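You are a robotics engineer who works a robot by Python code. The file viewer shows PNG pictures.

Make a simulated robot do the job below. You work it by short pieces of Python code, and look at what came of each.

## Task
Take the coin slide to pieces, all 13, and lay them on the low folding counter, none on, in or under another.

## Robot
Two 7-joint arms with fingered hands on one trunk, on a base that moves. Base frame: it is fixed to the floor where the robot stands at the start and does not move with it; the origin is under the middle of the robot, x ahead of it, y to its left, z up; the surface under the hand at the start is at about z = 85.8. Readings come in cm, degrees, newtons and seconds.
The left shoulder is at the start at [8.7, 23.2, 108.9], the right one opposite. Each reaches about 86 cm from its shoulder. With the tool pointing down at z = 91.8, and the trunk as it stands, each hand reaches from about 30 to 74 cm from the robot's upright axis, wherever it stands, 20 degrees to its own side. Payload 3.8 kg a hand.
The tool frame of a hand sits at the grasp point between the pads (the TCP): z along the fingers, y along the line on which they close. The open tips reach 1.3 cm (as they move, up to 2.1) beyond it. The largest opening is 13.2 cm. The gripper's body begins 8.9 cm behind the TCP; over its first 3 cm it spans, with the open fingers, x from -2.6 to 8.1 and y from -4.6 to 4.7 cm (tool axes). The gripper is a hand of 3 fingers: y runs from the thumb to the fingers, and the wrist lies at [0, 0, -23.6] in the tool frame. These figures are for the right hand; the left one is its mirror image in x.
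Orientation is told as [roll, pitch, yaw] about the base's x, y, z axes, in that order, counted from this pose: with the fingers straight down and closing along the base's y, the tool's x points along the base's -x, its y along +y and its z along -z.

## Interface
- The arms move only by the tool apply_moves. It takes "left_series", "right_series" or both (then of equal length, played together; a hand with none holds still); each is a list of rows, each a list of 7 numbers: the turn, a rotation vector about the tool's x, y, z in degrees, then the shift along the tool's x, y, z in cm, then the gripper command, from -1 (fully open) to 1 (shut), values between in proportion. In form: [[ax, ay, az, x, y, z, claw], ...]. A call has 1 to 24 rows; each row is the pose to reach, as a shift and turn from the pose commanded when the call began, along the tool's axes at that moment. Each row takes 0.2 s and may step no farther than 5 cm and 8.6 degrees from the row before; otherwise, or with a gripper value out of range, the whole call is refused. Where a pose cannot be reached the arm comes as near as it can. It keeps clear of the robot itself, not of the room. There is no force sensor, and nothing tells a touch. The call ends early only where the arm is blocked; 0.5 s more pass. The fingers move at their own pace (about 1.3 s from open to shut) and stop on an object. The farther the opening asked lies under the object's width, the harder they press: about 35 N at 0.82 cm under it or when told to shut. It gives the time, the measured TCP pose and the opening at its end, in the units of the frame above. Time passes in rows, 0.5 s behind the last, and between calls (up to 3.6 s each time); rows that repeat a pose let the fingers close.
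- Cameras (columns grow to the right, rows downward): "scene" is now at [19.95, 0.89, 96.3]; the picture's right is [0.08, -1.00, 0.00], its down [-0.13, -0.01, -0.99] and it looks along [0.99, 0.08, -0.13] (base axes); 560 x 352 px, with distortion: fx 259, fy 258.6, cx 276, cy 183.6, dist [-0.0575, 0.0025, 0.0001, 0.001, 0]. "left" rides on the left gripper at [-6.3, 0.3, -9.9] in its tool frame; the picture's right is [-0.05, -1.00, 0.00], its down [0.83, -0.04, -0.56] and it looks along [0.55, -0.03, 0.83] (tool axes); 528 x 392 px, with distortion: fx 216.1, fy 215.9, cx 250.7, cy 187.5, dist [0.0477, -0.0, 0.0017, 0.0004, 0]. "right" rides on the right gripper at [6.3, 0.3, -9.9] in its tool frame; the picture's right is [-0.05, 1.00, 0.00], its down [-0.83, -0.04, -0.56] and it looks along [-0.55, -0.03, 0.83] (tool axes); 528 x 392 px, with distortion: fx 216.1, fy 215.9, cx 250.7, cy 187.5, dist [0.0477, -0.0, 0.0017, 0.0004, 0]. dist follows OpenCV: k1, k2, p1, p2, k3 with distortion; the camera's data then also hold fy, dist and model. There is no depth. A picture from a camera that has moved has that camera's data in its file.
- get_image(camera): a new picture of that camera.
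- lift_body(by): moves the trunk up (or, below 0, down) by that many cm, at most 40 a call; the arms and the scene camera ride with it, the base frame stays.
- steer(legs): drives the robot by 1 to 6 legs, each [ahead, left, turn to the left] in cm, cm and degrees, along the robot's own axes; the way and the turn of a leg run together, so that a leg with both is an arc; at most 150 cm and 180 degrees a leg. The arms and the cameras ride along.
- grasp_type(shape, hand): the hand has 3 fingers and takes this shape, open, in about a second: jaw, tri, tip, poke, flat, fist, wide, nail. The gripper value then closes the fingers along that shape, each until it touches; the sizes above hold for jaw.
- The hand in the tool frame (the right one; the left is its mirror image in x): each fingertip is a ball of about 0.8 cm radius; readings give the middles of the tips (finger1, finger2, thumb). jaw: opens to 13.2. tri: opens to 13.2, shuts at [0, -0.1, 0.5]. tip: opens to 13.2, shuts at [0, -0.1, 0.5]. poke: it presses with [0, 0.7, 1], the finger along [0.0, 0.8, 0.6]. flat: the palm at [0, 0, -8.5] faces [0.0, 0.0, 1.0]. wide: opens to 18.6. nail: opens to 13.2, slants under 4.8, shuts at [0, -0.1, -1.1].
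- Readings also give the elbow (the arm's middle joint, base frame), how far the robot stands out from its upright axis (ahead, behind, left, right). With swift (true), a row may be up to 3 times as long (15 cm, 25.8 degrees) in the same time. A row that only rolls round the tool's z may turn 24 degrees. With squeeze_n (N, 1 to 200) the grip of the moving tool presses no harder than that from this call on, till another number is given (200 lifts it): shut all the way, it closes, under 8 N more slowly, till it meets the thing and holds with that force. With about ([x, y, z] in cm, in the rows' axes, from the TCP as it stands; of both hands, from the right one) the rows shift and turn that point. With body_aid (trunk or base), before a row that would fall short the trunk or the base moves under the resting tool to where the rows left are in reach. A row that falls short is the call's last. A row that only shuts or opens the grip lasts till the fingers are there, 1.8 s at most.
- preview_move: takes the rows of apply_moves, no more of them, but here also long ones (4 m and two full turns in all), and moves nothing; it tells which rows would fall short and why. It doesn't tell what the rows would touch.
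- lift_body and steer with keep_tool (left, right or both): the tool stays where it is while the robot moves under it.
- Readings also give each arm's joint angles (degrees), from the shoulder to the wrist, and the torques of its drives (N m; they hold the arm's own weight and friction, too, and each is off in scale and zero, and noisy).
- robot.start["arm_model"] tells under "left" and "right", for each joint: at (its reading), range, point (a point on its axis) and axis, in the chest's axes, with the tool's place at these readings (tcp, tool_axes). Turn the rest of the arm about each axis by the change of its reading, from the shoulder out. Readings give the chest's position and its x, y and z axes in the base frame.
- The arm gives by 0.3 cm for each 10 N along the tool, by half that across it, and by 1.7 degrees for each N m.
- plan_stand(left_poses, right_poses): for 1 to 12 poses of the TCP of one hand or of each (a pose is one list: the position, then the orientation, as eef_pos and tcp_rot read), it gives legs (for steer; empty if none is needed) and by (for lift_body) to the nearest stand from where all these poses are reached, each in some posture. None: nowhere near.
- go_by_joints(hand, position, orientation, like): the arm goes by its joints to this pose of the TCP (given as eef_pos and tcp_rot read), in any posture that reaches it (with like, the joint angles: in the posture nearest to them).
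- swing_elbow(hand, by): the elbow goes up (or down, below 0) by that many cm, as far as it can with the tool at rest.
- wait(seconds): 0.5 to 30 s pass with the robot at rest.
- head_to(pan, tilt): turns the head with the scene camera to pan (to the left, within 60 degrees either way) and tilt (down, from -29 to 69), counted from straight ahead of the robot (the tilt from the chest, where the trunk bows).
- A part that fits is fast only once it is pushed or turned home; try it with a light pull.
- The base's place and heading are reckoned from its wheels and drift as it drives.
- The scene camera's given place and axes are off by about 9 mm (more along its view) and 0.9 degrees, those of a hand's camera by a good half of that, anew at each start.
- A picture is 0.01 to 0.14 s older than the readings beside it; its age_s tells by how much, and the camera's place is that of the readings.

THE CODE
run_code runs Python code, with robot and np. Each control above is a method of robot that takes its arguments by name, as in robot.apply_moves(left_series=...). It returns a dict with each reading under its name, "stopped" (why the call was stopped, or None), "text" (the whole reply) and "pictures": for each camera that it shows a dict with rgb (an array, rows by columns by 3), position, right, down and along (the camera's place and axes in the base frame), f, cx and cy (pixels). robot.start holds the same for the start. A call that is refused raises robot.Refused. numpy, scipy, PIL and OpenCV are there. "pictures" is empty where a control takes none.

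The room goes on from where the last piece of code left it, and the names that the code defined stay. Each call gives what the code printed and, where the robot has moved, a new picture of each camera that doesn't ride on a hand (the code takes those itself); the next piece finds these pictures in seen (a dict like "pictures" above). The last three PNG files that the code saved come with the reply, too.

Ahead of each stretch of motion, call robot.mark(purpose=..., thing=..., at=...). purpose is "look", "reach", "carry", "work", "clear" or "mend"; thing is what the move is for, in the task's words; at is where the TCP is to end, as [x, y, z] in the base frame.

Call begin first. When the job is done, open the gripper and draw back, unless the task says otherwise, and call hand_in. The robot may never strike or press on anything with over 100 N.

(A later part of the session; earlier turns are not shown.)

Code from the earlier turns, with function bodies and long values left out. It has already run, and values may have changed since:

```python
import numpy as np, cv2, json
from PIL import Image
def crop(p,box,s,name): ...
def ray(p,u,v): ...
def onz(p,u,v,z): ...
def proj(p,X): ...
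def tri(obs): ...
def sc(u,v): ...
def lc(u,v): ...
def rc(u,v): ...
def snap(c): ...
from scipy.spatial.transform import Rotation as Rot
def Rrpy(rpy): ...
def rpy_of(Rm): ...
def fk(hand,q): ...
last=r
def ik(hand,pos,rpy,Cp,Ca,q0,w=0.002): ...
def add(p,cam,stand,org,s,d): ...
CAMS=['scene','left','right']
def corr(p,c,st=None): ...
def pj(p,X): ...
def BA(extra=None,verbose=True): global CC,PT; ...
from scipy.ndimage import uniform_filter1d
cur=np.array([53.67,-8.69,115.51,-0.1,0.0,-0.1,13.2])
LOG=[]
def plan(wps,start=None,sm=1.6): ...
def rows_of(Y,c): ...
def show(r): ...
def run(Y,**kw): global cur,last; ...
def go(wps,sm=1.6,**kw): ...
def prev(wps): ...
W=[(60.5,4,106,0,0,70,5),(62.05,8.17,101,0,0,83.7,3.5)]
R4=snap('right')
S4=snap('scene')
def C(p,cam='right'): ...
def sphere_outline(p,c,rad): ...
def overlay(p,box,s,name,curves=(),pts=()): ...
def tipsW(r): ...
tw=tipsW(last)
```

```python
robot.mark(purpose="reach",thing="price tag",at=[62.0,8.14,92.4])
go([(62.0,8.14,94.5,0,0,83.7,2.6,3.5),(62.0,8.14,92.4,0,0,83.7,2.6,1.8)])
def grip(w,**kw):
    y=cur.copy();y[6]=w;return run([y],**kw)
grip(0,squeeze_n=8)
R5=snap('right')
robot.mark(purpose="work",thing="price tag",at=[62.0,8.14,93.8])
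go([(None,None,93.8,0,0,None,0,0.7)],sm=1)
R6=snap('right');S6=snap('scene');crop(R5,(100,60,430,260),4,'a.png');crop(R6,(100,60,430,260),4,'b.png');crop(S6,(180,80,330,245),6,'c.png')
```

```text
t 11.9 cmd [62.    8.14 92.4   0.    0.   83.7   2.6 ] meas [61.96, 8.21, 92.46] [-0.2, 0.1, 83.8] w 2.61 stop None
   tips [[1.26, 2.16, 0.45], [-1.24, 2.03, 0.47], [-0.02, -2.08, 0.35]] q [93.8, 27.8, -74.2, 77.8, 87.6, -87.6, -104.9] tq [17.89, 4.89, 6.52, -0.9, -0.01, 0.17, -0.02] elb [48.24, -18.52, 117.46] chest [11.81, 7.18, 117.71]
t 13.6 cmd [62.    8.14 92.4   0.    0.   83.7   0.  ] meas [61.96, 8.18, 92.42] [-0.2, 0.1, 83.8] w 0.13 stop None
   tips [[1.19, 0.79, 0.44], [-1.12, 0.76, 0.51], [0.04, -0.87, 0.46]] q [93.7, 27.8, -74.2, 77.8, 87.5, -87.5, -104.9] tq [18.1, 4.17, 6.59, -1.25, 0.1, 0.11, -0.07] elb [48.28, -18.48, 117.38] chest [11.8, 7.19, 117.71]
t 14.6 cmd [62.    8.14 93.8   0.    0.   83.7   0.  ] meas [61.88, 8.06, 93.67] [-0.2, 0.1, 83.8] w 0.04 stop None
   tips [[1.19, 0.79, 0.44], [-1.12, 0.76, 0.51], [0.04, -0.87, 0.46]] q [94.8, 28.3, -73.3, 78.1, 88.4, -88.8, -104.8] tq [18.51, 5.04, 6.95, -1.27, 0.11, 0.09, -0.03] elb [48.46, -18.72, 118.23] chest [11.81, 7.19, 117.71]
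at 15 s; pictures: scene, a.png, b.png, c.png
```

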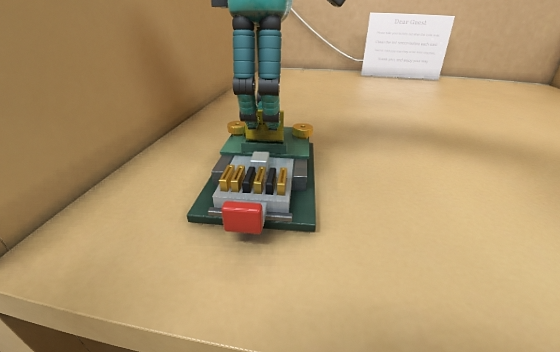

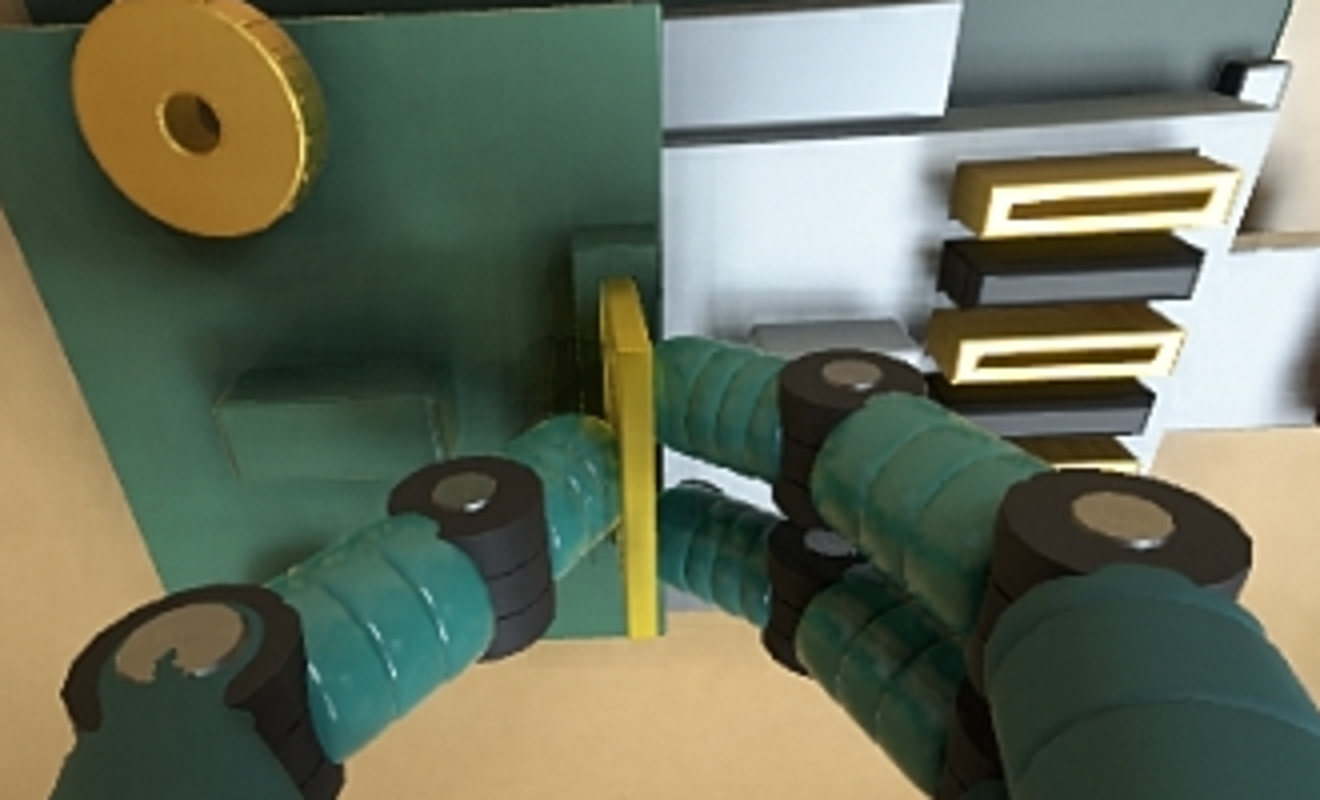

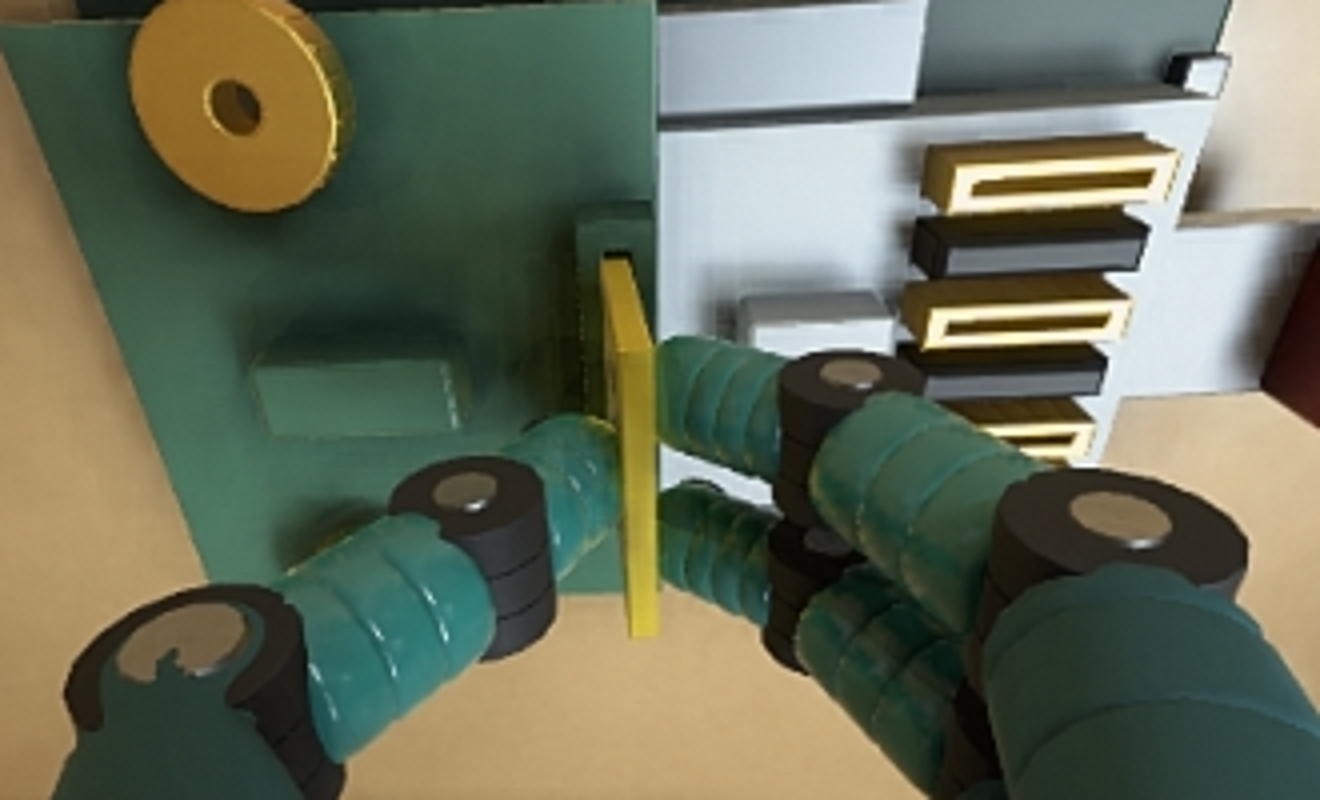

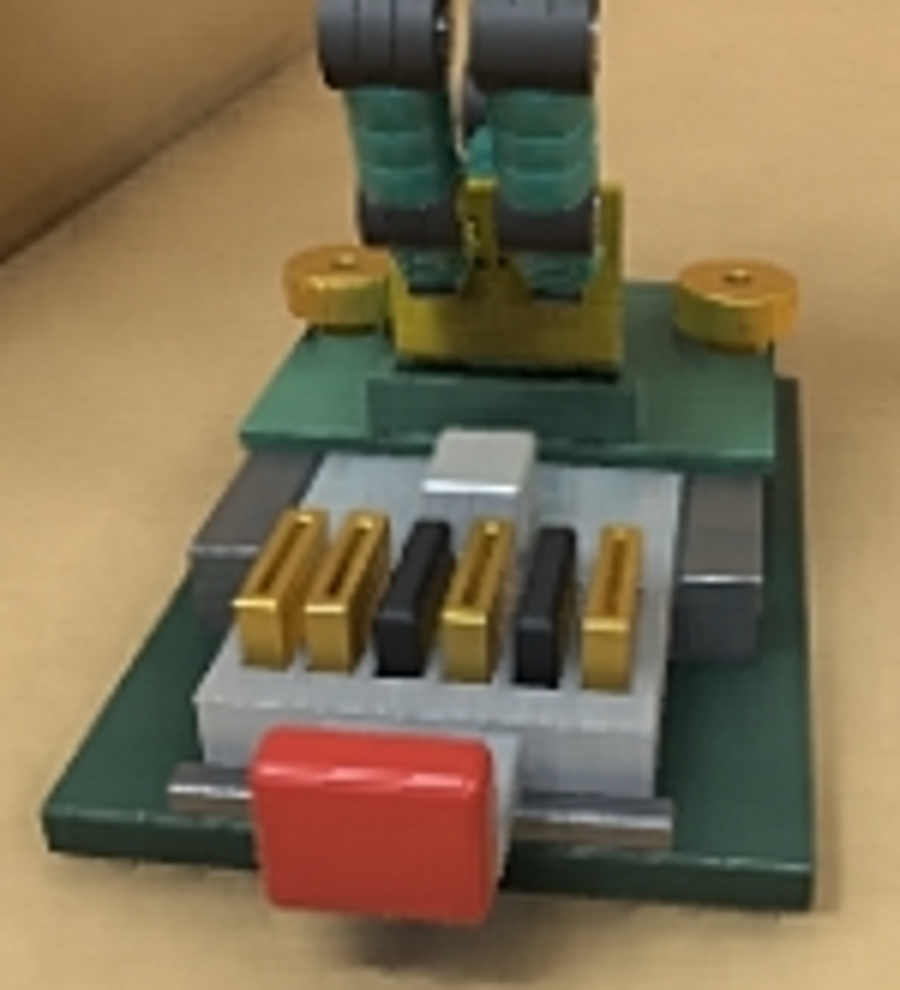

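```python
def cp(p,org,s,u,v): return (p,org[0]+(u+.5)/s-.5,org[1]+(v+.5)/s-.5)
print(tri([cp(C(S6,'scene'),(180,80),6,620,369),cp(C(R6),(100,60),4,630,260)]))
print(tri([cp(C(S6,'scene'),(180,80),6,622,190),cp(C(R6),(100,60),4,652,350)]))
def toolpt(p,r,u,v,x):
    o,d=ray(p,u,v);Rm=Rrpy(r['right_tcp_rot']);o=Rm.T@(o-r['right_eef_pos']);d=Rm.T@d;return o+d*(x-o[0])/d[0]
for uv,x in [((464,490),0.85),((184,640),1.0),((851,373),2.05),((1120,517),2.2)]:
    print(toolpt(C(R6),last,*cp(0,(100,60),4,*uv)[1:],x))
W=[(62,8.14,96.5,0,0,83.7,0,2.5),(59,-8,96,15,0,35,0),(57,-21,91,40,0,-6,0),(57,-21,88.45,40,0,-6,0,1.2)]
prev(W)
```

```text
(array([61.38,  5.96, 90.94]), [array([-0.3, -0.1]), array([ 0. , -0.6])])
(array([61.16,  5.96, 94.53]), [array([-0.1, -0. ]), array([-0. , -0.2])])
[ 0.85 -1.79 -1.68]
[ 1.   -3.94 -4.34]
[ 2.05  2.64 -1.49]
[ 2.2   3.95 -4.63]
every row is in reach
right fingertips at the last pose, as now bent (base frame): [[55.9, -19.9, 88.6], [58.2, -20.1, 88.6], [56.9, -21.4, 87.6]]
at 15 s; pictures: scene
```

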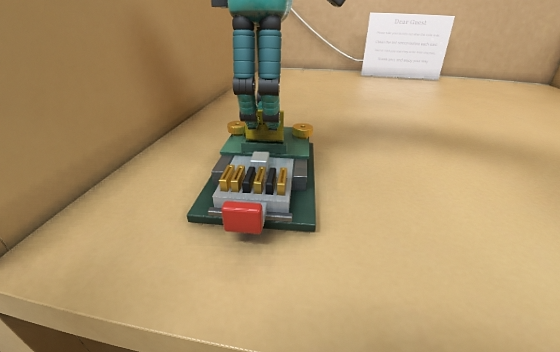

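```python
robot.mark(purpose="carry",thing="price tag",at=[57,-21,88.25])
robot.head_to(pan=-20,tilt=35)
go([(62,8.14,96.5,0,0,83.7,0,2.5),(59,-8,96,15,0,35,0),(57,-21,91,40,0,-6,0),(57,-21,88.25,40,0,-6,0,1.2)])
R7=snap('right');S7=snap('scene');crop(R7,(0,0,528,392),2,'a.png')
u,v=pj(C(S7,'scene'),np.array([57,-20,87.5]))[0].astype(int);crop(S7,(u-50,v-50,u+50,v+30),10,'b.png')
```

```text
t 20.3 cmd [ 57.   -21.    88.25  40.     0.    -6.     0.  ] meas [56.86, -20.92, 88.29] [40.1, 0.1, -5.7] w 0.04 stop None
   tips [[1.19, 0.79, 0.44], [-1.12, 0.76, 0.51], [0.02, -0.79, 0.32]] q [50.1, 81.2, -55.4, 95.9, 125.4, -56.8, -75.5] tq [11.65, 10.63, 6.62, -0.71, 0.49, 0.25, 0.01] elb [28.53, -46.08, 114.86] chest [11.65, 7.26, 117.67]
at 20 s; pictures: scene, a.png, b.png
```

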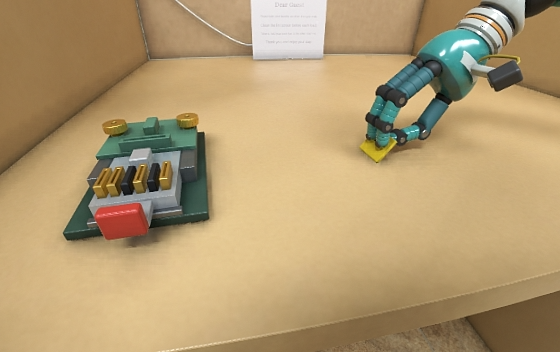

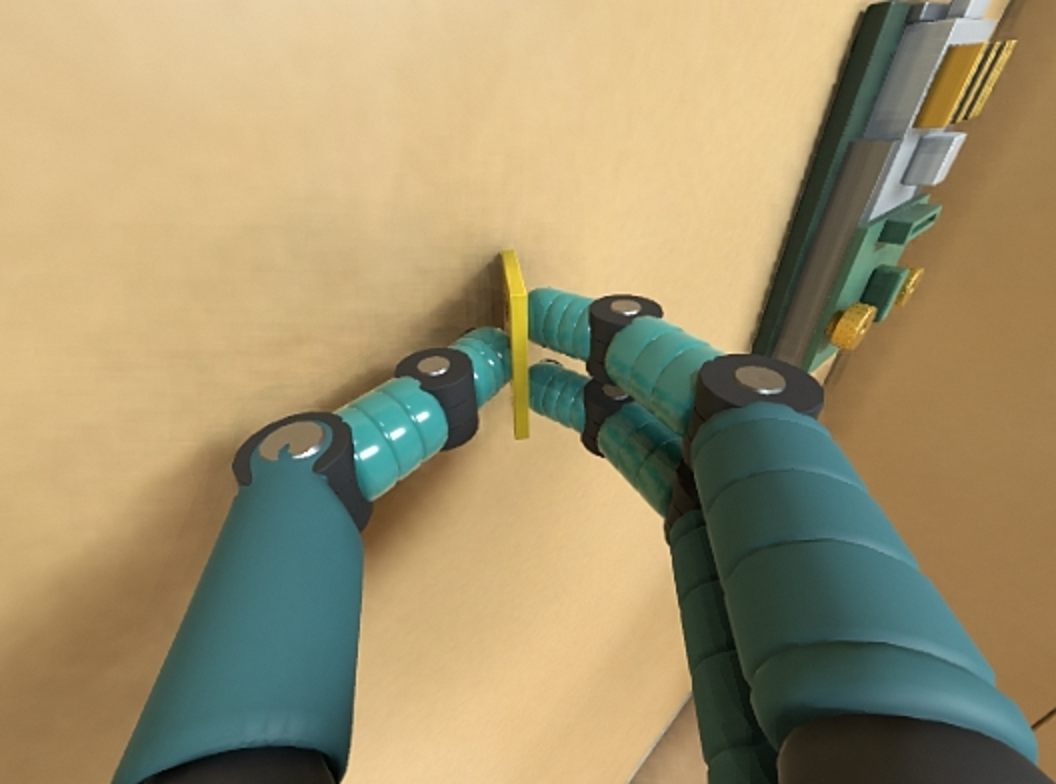

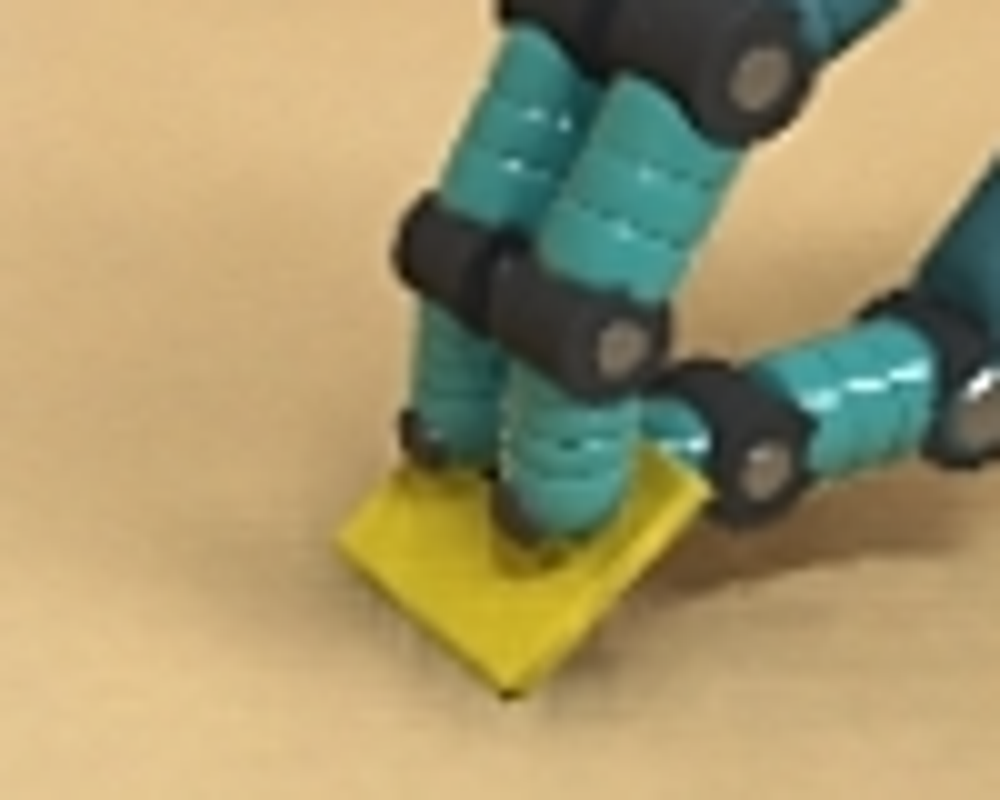

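```python
robot.mark(purpose="clear",thing="price tag",at=[56.7,-24.2,91.5])
grip(1.4)
go([(56.7,-23.8,88.25,40,0,-6,1.4,1.0),(56.7,-24.2,91.5,36,0,-10,2.0,2.0)])
S8=snap('scene');crop(S8,(u-50,v-50,u+70,v+30),8,'b.png')
W=[(60,-14,97,12,0,-85,3.6,4,8.3),(65.8,1,97,0,0,-160,3.6,4,8.3),(66.55,3.16,95,0,0,-183,3.6,4,8.3)]
Y=plan(W);print(len(Y))
print(robot.preview_move(right_series=rows_of(Y[:24],cur))['text'])
```

```text
t 21.5 cmd [ 57.   -21.    88.25  40.     0.    -6.     1.4 ] meas [56.86, -20.91, 88.28] [40.1, 0.1, -5.7] w 1.25 stop None
   tips [[1.22, 1.47, 0.63], [-1.12, 1.52, 0.66], [-0.02, -1.66, 0.31]] q [50.2, 81.2, -55.5, 95.9, 125.4, -56.8, -75.5] tq [11.54, 10.08, 6.84, -0.89, 0.6, 0.22, -0.03] elb [28.53, -46.08, 114.86] chest [11.65, 7.27, 117.67]
t 23.3 cmd [ 56.7 -24.2  91.5  36.    0.  -10.    2. ] meas [56.63, -24.11, 91.34] [36.1, -0.1, -9.9] w 1.82 stop None
   tips [[1.14, 1.84, 0.68], [-1.17, 1.75, 0.64], [-0.02, -1.93, 0.47]] q [50.8, 87.6, -53.6, 99.1, 124.4, -58.0, -70.0] tq [10.6, 11.16, 7.03, -1.73, 0.59, 0.37, -0.1] elb [26.97, -47.18, 117.89] chest [11.66, 7.27, 117.67]
23
every row is in reach
right fingertips at the last pose, as now bent (base frame): [[67.6, 1.4, 94.5], [65.2, 1.5, 94.5], [66.5, 5.1, 94.7]]
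at 23 s; pictures: scene, b.png
```

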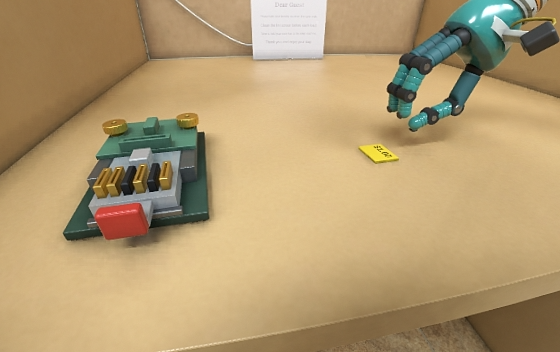

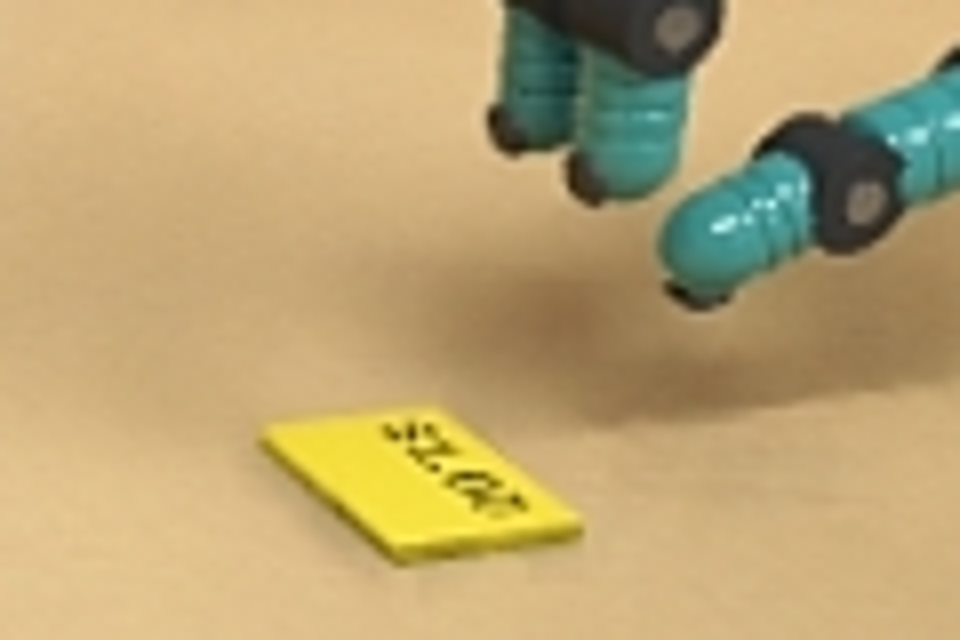

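```python
robot.mark(purpose="reach",thing="right thumb nut",at=[66.55,3.16,90.9])
run(Y)
R9=snap('right');S9=snap('scene');r9=last
overlay(R9,(0,0,528,392),2,'a.png',pts=pj(C(R9),np.array(list(PT.values()))))
crop(R9,(170,80,370,230),6,'b.png')
```

```text
t 28.2 cmd [  66.55    3.16   95.      0.      0.   -183.      3.6 ] meas [66.56, 3.23, 95.02] [-0.1, -0.2, 177.1] w 3.43 stop None
   tips [[1.23, 2.55, 0.44], [-1.17, 2.55, 0.53], [-0.02, -2.58, 0.43]] q [92.1, 30.6, -67.2, 70.0, 85.5, -93.1, 150.5] tq [18.97, 5.12, 6.62, -0.67, -0.01, 0.2, -0.04] elb [48.18, -20.28, 117.3] chest [11.7, 7.27, 117.63]
at 28 s; pictures: scene, a.png, b.png
```

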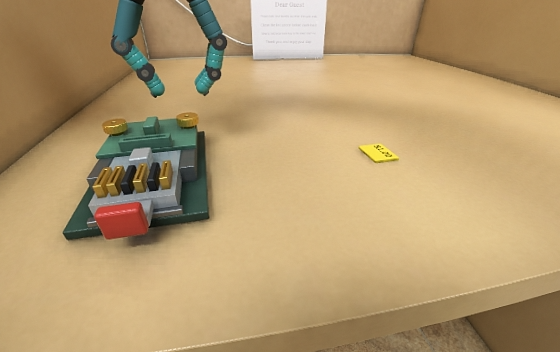

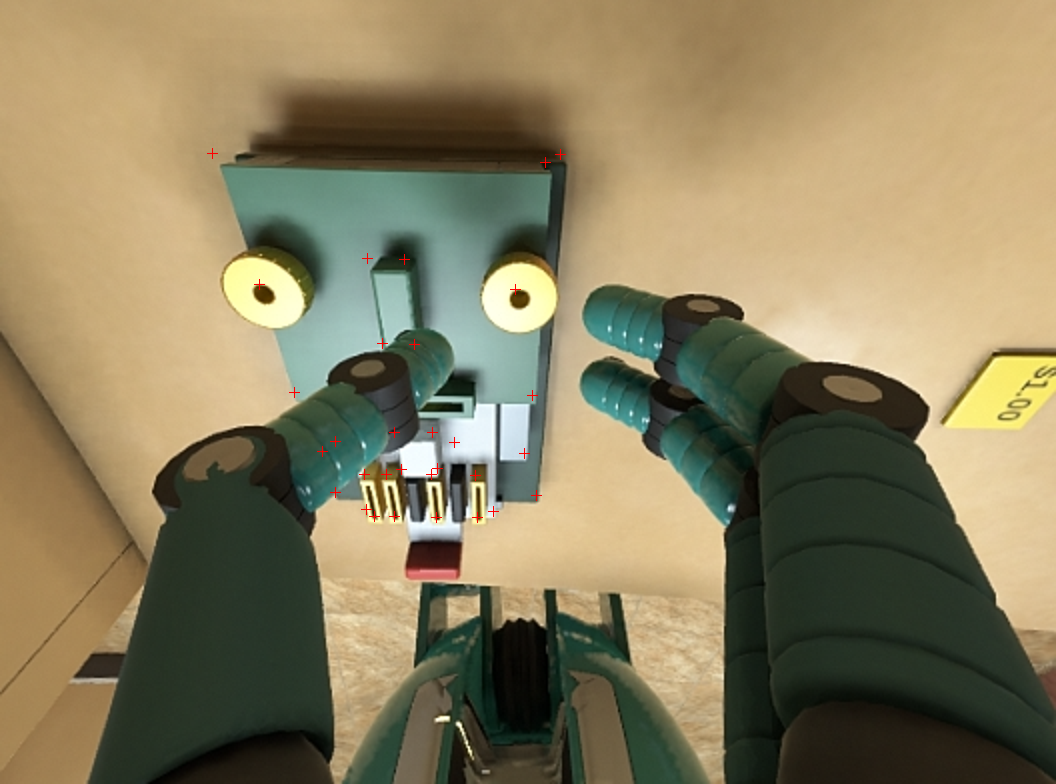

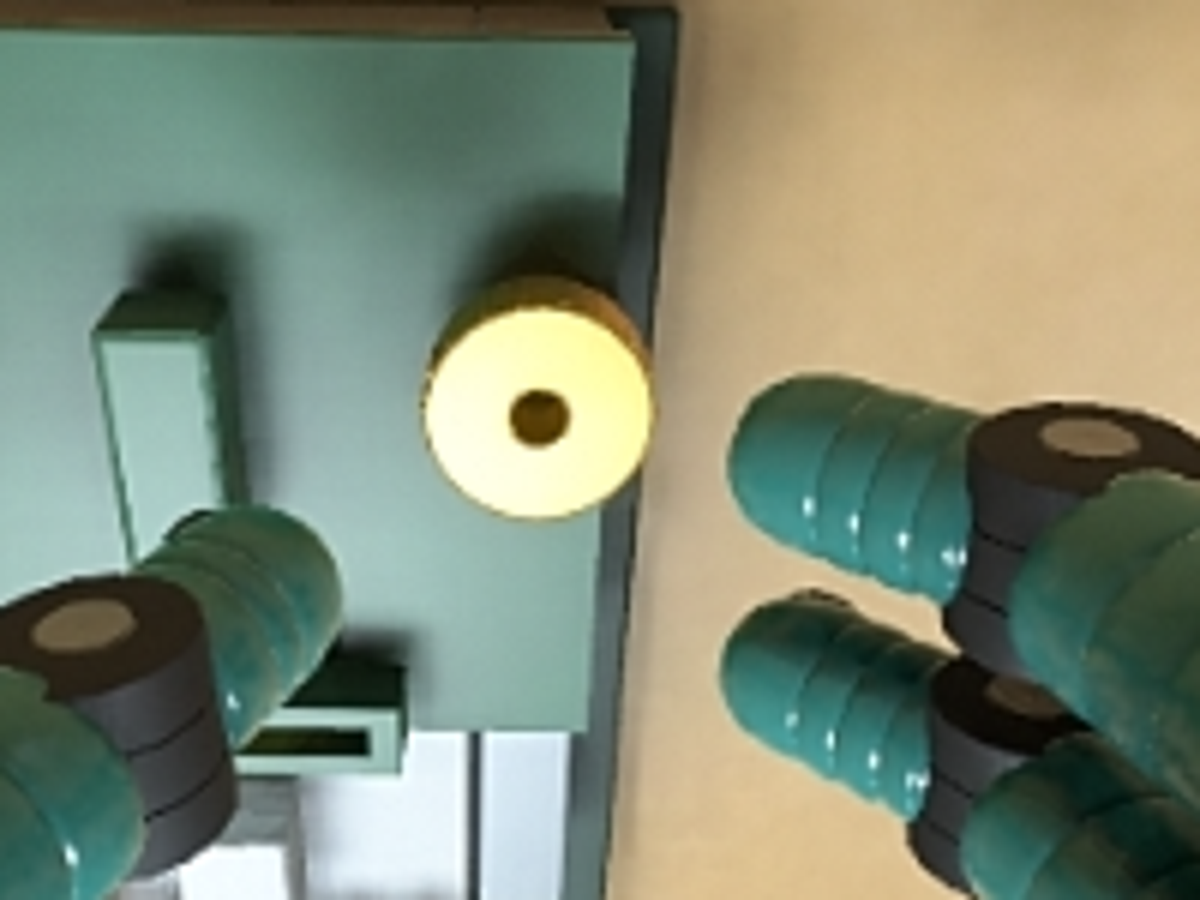

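```python
add(R9,'right',1,(170,80),6,dict(nR=(539,417),cBR=(634,41),bBR=(679,12),cFR=(585,731),gBL=(92,334),gBR=(214,334)))
add(R9,'right',1,(0,0),2,dict(nL=(263.5,294),cBL=(221,165),rR=(528,460),bFR=(539,501),bFL=(338,499)))
add(R5,'right',1,(100,60),4,dict(nR=(189,123),cFR=(661,5),i6B=(986,211),i6F=(1238,189),i4B=(956,363),i4F=(1183,347),cFL=(663,637)))
add(R6,'right',1,(100,60),4,dict(nR=(233,107),i6B=(951,190),i6F=(1176,169),i4B=(926,329),i4F=(1130,314),cBL=(211,594),cFL=(662,592)))
BA()
overlay(R9,(100,60,370,300),5,'a.png',[sphere_outline(C(R9),t,0.75) for t in tipsW(r9)],pts=pj(C(R9),np.array(list(PT.values()))))
for uv in [(421,410),(655,410),(539,305),(539,521)]: print(onz(*cp(C(R9),(170,80),6,*uv),PT['nR'][2]))
```

```text
rms 0.5957655190747319 {'scene': array([0.52, 1.25, 0.75, 0.37, 0.46, 0.27]), 'left': array([-0.16,  0.18,  0.43, -0.54, -0.37,  0.09]), 'right': array([-0.24,  0.07, -0.06,  0.29, -0.62, -0.11])} [-0.1   0.09  0.02]
bBR [69.91  0.95 87.16]
bFL [52.71 15.26 87.17]
bFR [51.27  3.06 87.18]
cBL [71.3  12.27 89.5 ]
cBR [70.03  1.67 89.51]
cFL [61.85 13.43 89.5 ]
cFR [60.57  2.79 89.5 ]
gBL [67.9   7.95 90.95]
gBR [67.75  6.65 90.94]
gFL [64.66  8.27 90.94]
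gFR [64.47  7.06 90.94]
i1B [57.17 11.31 90.23]
i1F [54.   11.63 90.23]
i2B [57.04 10.22 90.23]
i2F [53.93 10.58 90.23]
i4B [56.81  8.06 90.23]
i4F [53.63  8.36 90.23]
i6B [56.54  5.88 90.23]
i6F [53.37  6.18 90.22]
kBL [59.82  9.12 90.44]
kBR [59.69  7.41 90.44]
kFL [57.51  9.32 90.45]
kFR [57.39  7.61 90.44]
nL [67.45 11.82 91.05]
nR [66.4   3.03 91.04]
rL [57.83 13.63 89.06]
rR [56.65  3.42 89.06]
sFL [53.19 12.64 89.06]
sFR [52.36  5.49 89.07]
tL [61.94 10.2  93.2 ]
tR [61.45  5.79 93.21]
[66.56  4.39 91.04]
[66.28  1.68 91.04]
[67.66  2.92 91.04]
[64.96  3.14 91.04]
at 28 s; pictures: a.png
```

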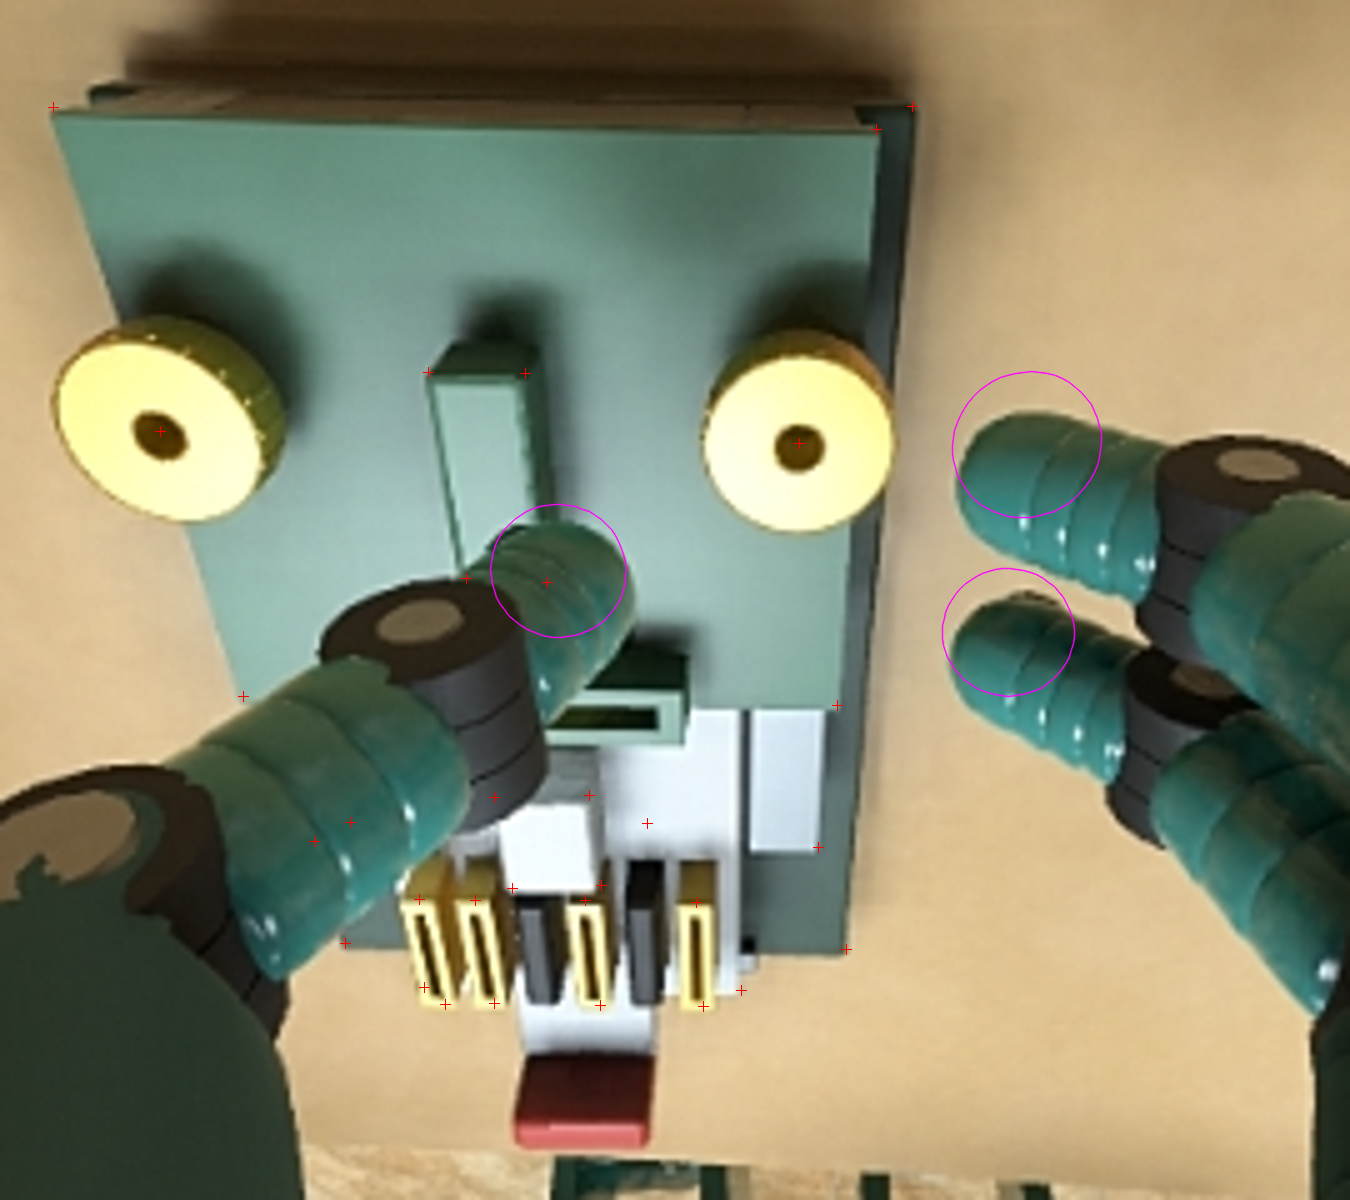

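```python
overlay(R7,(370,0,528,190),7,'a.png',pts=pj(C(R7),np.array([PT[k] for k in ['bFR','bBR','rR','cFR','cBR','i6F','i6B','kFR','kBR','gFR','gBR','nR','sFR']])))
overlay(S9,(90,50,240,170),9,'b.png',[sphere_outline(C(S9,'scene'),t,0.75) for t in tipsW(r9)],pts=pj(C(S9,'scene'),np.array(list(PT.values()))))
```

```text
at 28 s; pictures: a.png, b.png
```

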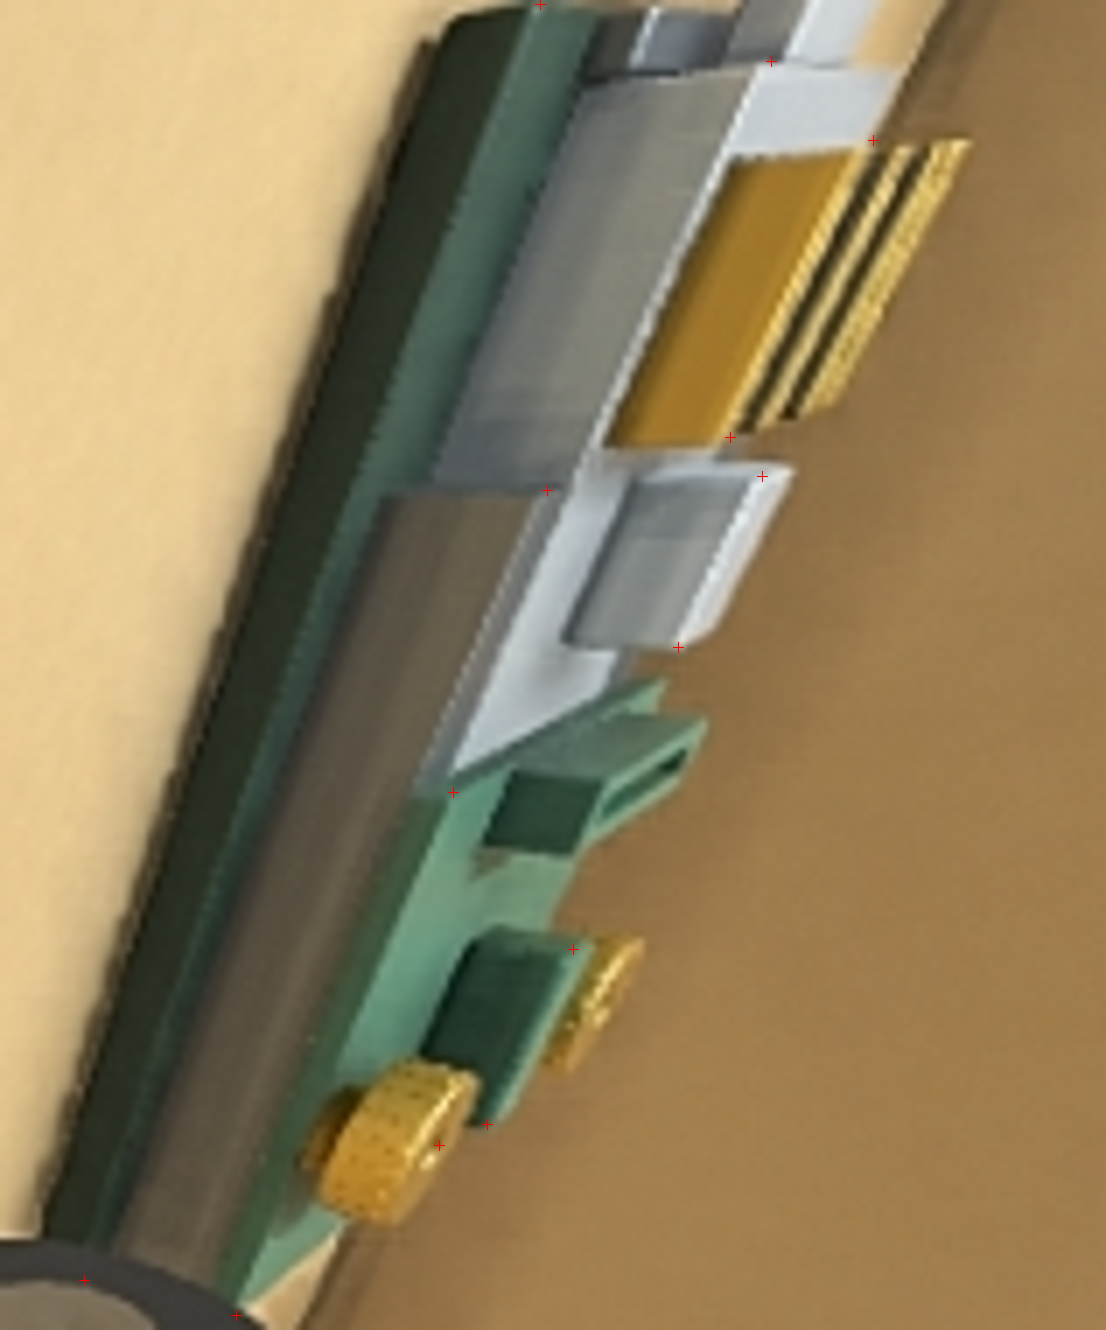

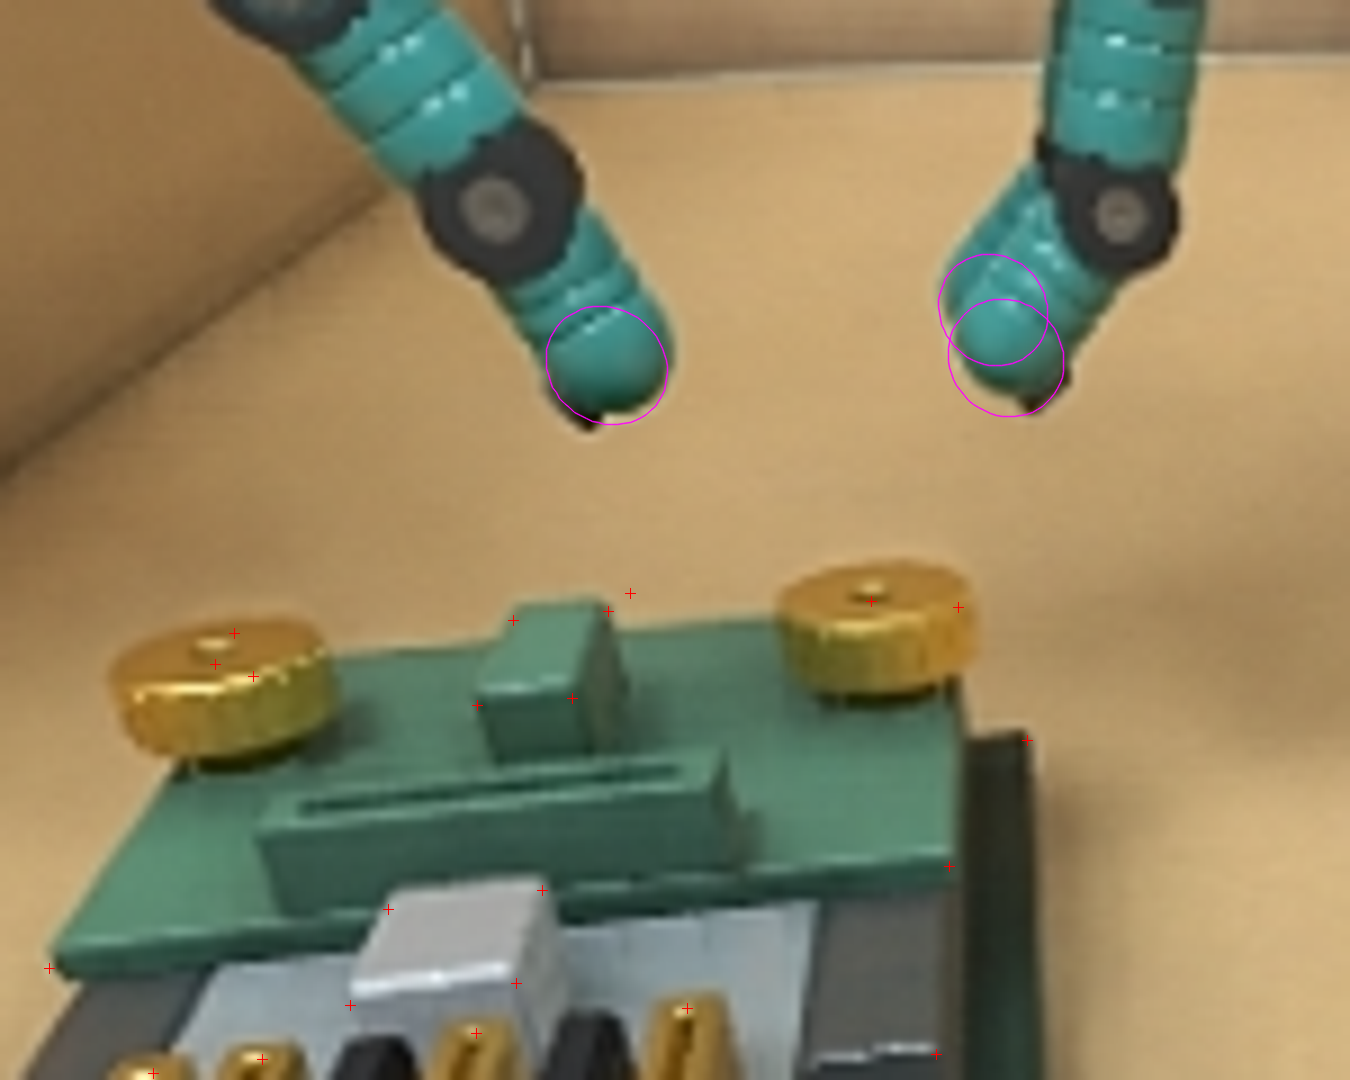

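```python
add(R7,'right',1,(370,0),7,dict(bFR=(531,6),sFR=(753,66),i6F=(862,148),i6B=(720,446),rR=(533,492),kFR=(753,478),kBR=(672,646),cFR=(447,797),gBR=(481,1125),nR=(432,1150)))
add(S9,'scene',1,(90,50),9,dict(nL=(211,646),nR=(870,592),cFR=(953,856),cFL=(52,948),bBR=(1027,732),gFL=(475,690),gFR=(573,682),gBL=(513,604),gBR=(607,599),kBL=(388,888),kBR=(546,876),kFL=(351,990),kFR=(519,970),rR=(938,1045),i6B=(689,995),i4B=(478,1018)))
tw9=tipsW(r9)
TIPOBS=[(S9,'scene',tw9[2],cp(0,(90,50),9,611,353)[1:]),(S9,'scene',tw9[1],cp(0,(90,50),9,1012,339)[1:]),
 (R9,'right',tw9[0],cp(0,(100,60),5,1025,481)[1:]),(R9,'right',tw9[1],cp(0,(100,60),5,1012,659)[1:]),(R9,'right',tw9[2],cp(0,(100,60),5,570,588)[1:])]
def ex(Cc,D): return np.concatenate([(pj(corr(p,Cc[CAMS.index(c)]),X)[0]-uv)/(1.0 if c=='scene' else 2.0) for p,c,X,uv in TIPOBS])
BA(ex)
print(ex(np.array([CC[c] for c in CAMS]),None))
```

```text
rms 0.6082125463658955 {'scene': array([0.43, 1.47, 0.8 , 0.41, 0.59, 0.13]), 'left': array([-0.17,  0.1 ,  0.55, -0.53, -0.39,  0.1 ]), 'right': array([-0.26, -0.07,  0.06,  0.27, -0.62, -0.1 ])} [-0.1   0.07  0.03]
bBR [69.92  0.94 86.96]
bFL [52.71 15.26 86.96]
bFR [51.26  3.05 86.98]
cBL [71.32 12.27 89.32]
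cBR [70.04  1.66 89.32]
cFL [61.86 13.41 89.32]
cFR [60.57  2.77 89.31]
gBL [67.91  7.94 90.78]
gBR [67.76  6.65 90.76]
gFL [64.67  8.27 90.77]
gFR [64.48  7.05 90.76]
i1B [57.17 11.31 90.02]
i1F [54.   11.64 90.02]
i2B [57.04 10.22 90.03]
i2F [53.93 10.58 90.02]
i4B [56.81  8.05 90.02]
i4F [53.63  8.36 90.02]
i6B [56.55  5.87 90.02]
i6F [53.37  6.17 90.01]
kBL [59.83  9.11 90.26]
kBR [59.66  7.4  90.26]
kFL [57.51  9.32 90.26]
kFR [57.38  7.6  90.25]
nL [67.47 11.82 90.87]
nR [66.41  3.02 90.85]
rL [57.84 13.63 88.85]
rR [56.64  3.41 88.84]
sFL [53.19 12.65 88.82]
sFR [52.36  5.48 88.82]
tL [61.95 10.2  93.  ]
tR [61.46  5.78 93.01]
[-0.4  -0.77 -0.49  0.1   0.46 -2.5  -0.14 -1.56 -1.21 -0.61]
at 28 s; pictures: none, as the robot has not moved
```

```python
nR=np.array([66.40,3.0])
go([(*nR,92.6,0,0,-195,3.2,2.5),(*nR,90.87,0,0,-195,3.2,1.5)])
grip(0,squeeze_n=15)
R10=snap('right');S10=snap('scene');r10=last
def circ3(t):
    t=np.array(t)[:,:2];A=2*(t[1:]-t[0]);b=(t[1:]**2).sum(1)-(t[0]**2).sum();c=np.linalg.solve(A,b);return c,np.linalg.norm(t[0]-c)
print(circ3(last['right_fingertips']))
crop(R10,(170,80,370,250),6,'a.png');crop(S10,(60,70,240,245),6,'b.png')
```

```text
t 29.5 cmd [  66.4     3.     90.87    0.      0.   -195.      3.2 ] meas [66.37, 3.23, 90.9] [-0.1, 0.0, 165.4] w 3.14 stop None
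   tips [[1.13, 2.5, 0.59], [-1.28, 2.38, 0.47], [-0.02, -2.58, 0.43]] q [88.2, 29.5, -68.1, 70.0, 82.4, -90.0, 162.1] tq [18.52, 4.92, 6.35, -0.87, 0.04, 0.16, -0.09] elb [47.94, -20.48, 114.98] chest [11.69, 7.26, 117.63]
t 30.6 cmd [  66.4     3.     90.87    0.      0.   -195.      0.  ] meas [66.37, 3.2, 90.92] [-0.1, 0.0, 165.4] w 1.89 stop None
   tips [[1.23, 1.78, 0.51], [-1.17, 1.44, 0.56], [-0.04, -2.12, 0.43]] q [88.2, 29.6, -68.1, 70.0, 82.4, -90.1, 162.0] tq [18.76, 4.97, 6.31, -0.39, 0.05, 0.25, -0.06] elb [47.94, -20.48, 114.98] chest [11.69, 7.26, 117.63]
(array([ 0.27, -0.06]), np.float64(2.079589057227894))
at 31 s; pictures: scene, a.png, b.png
```

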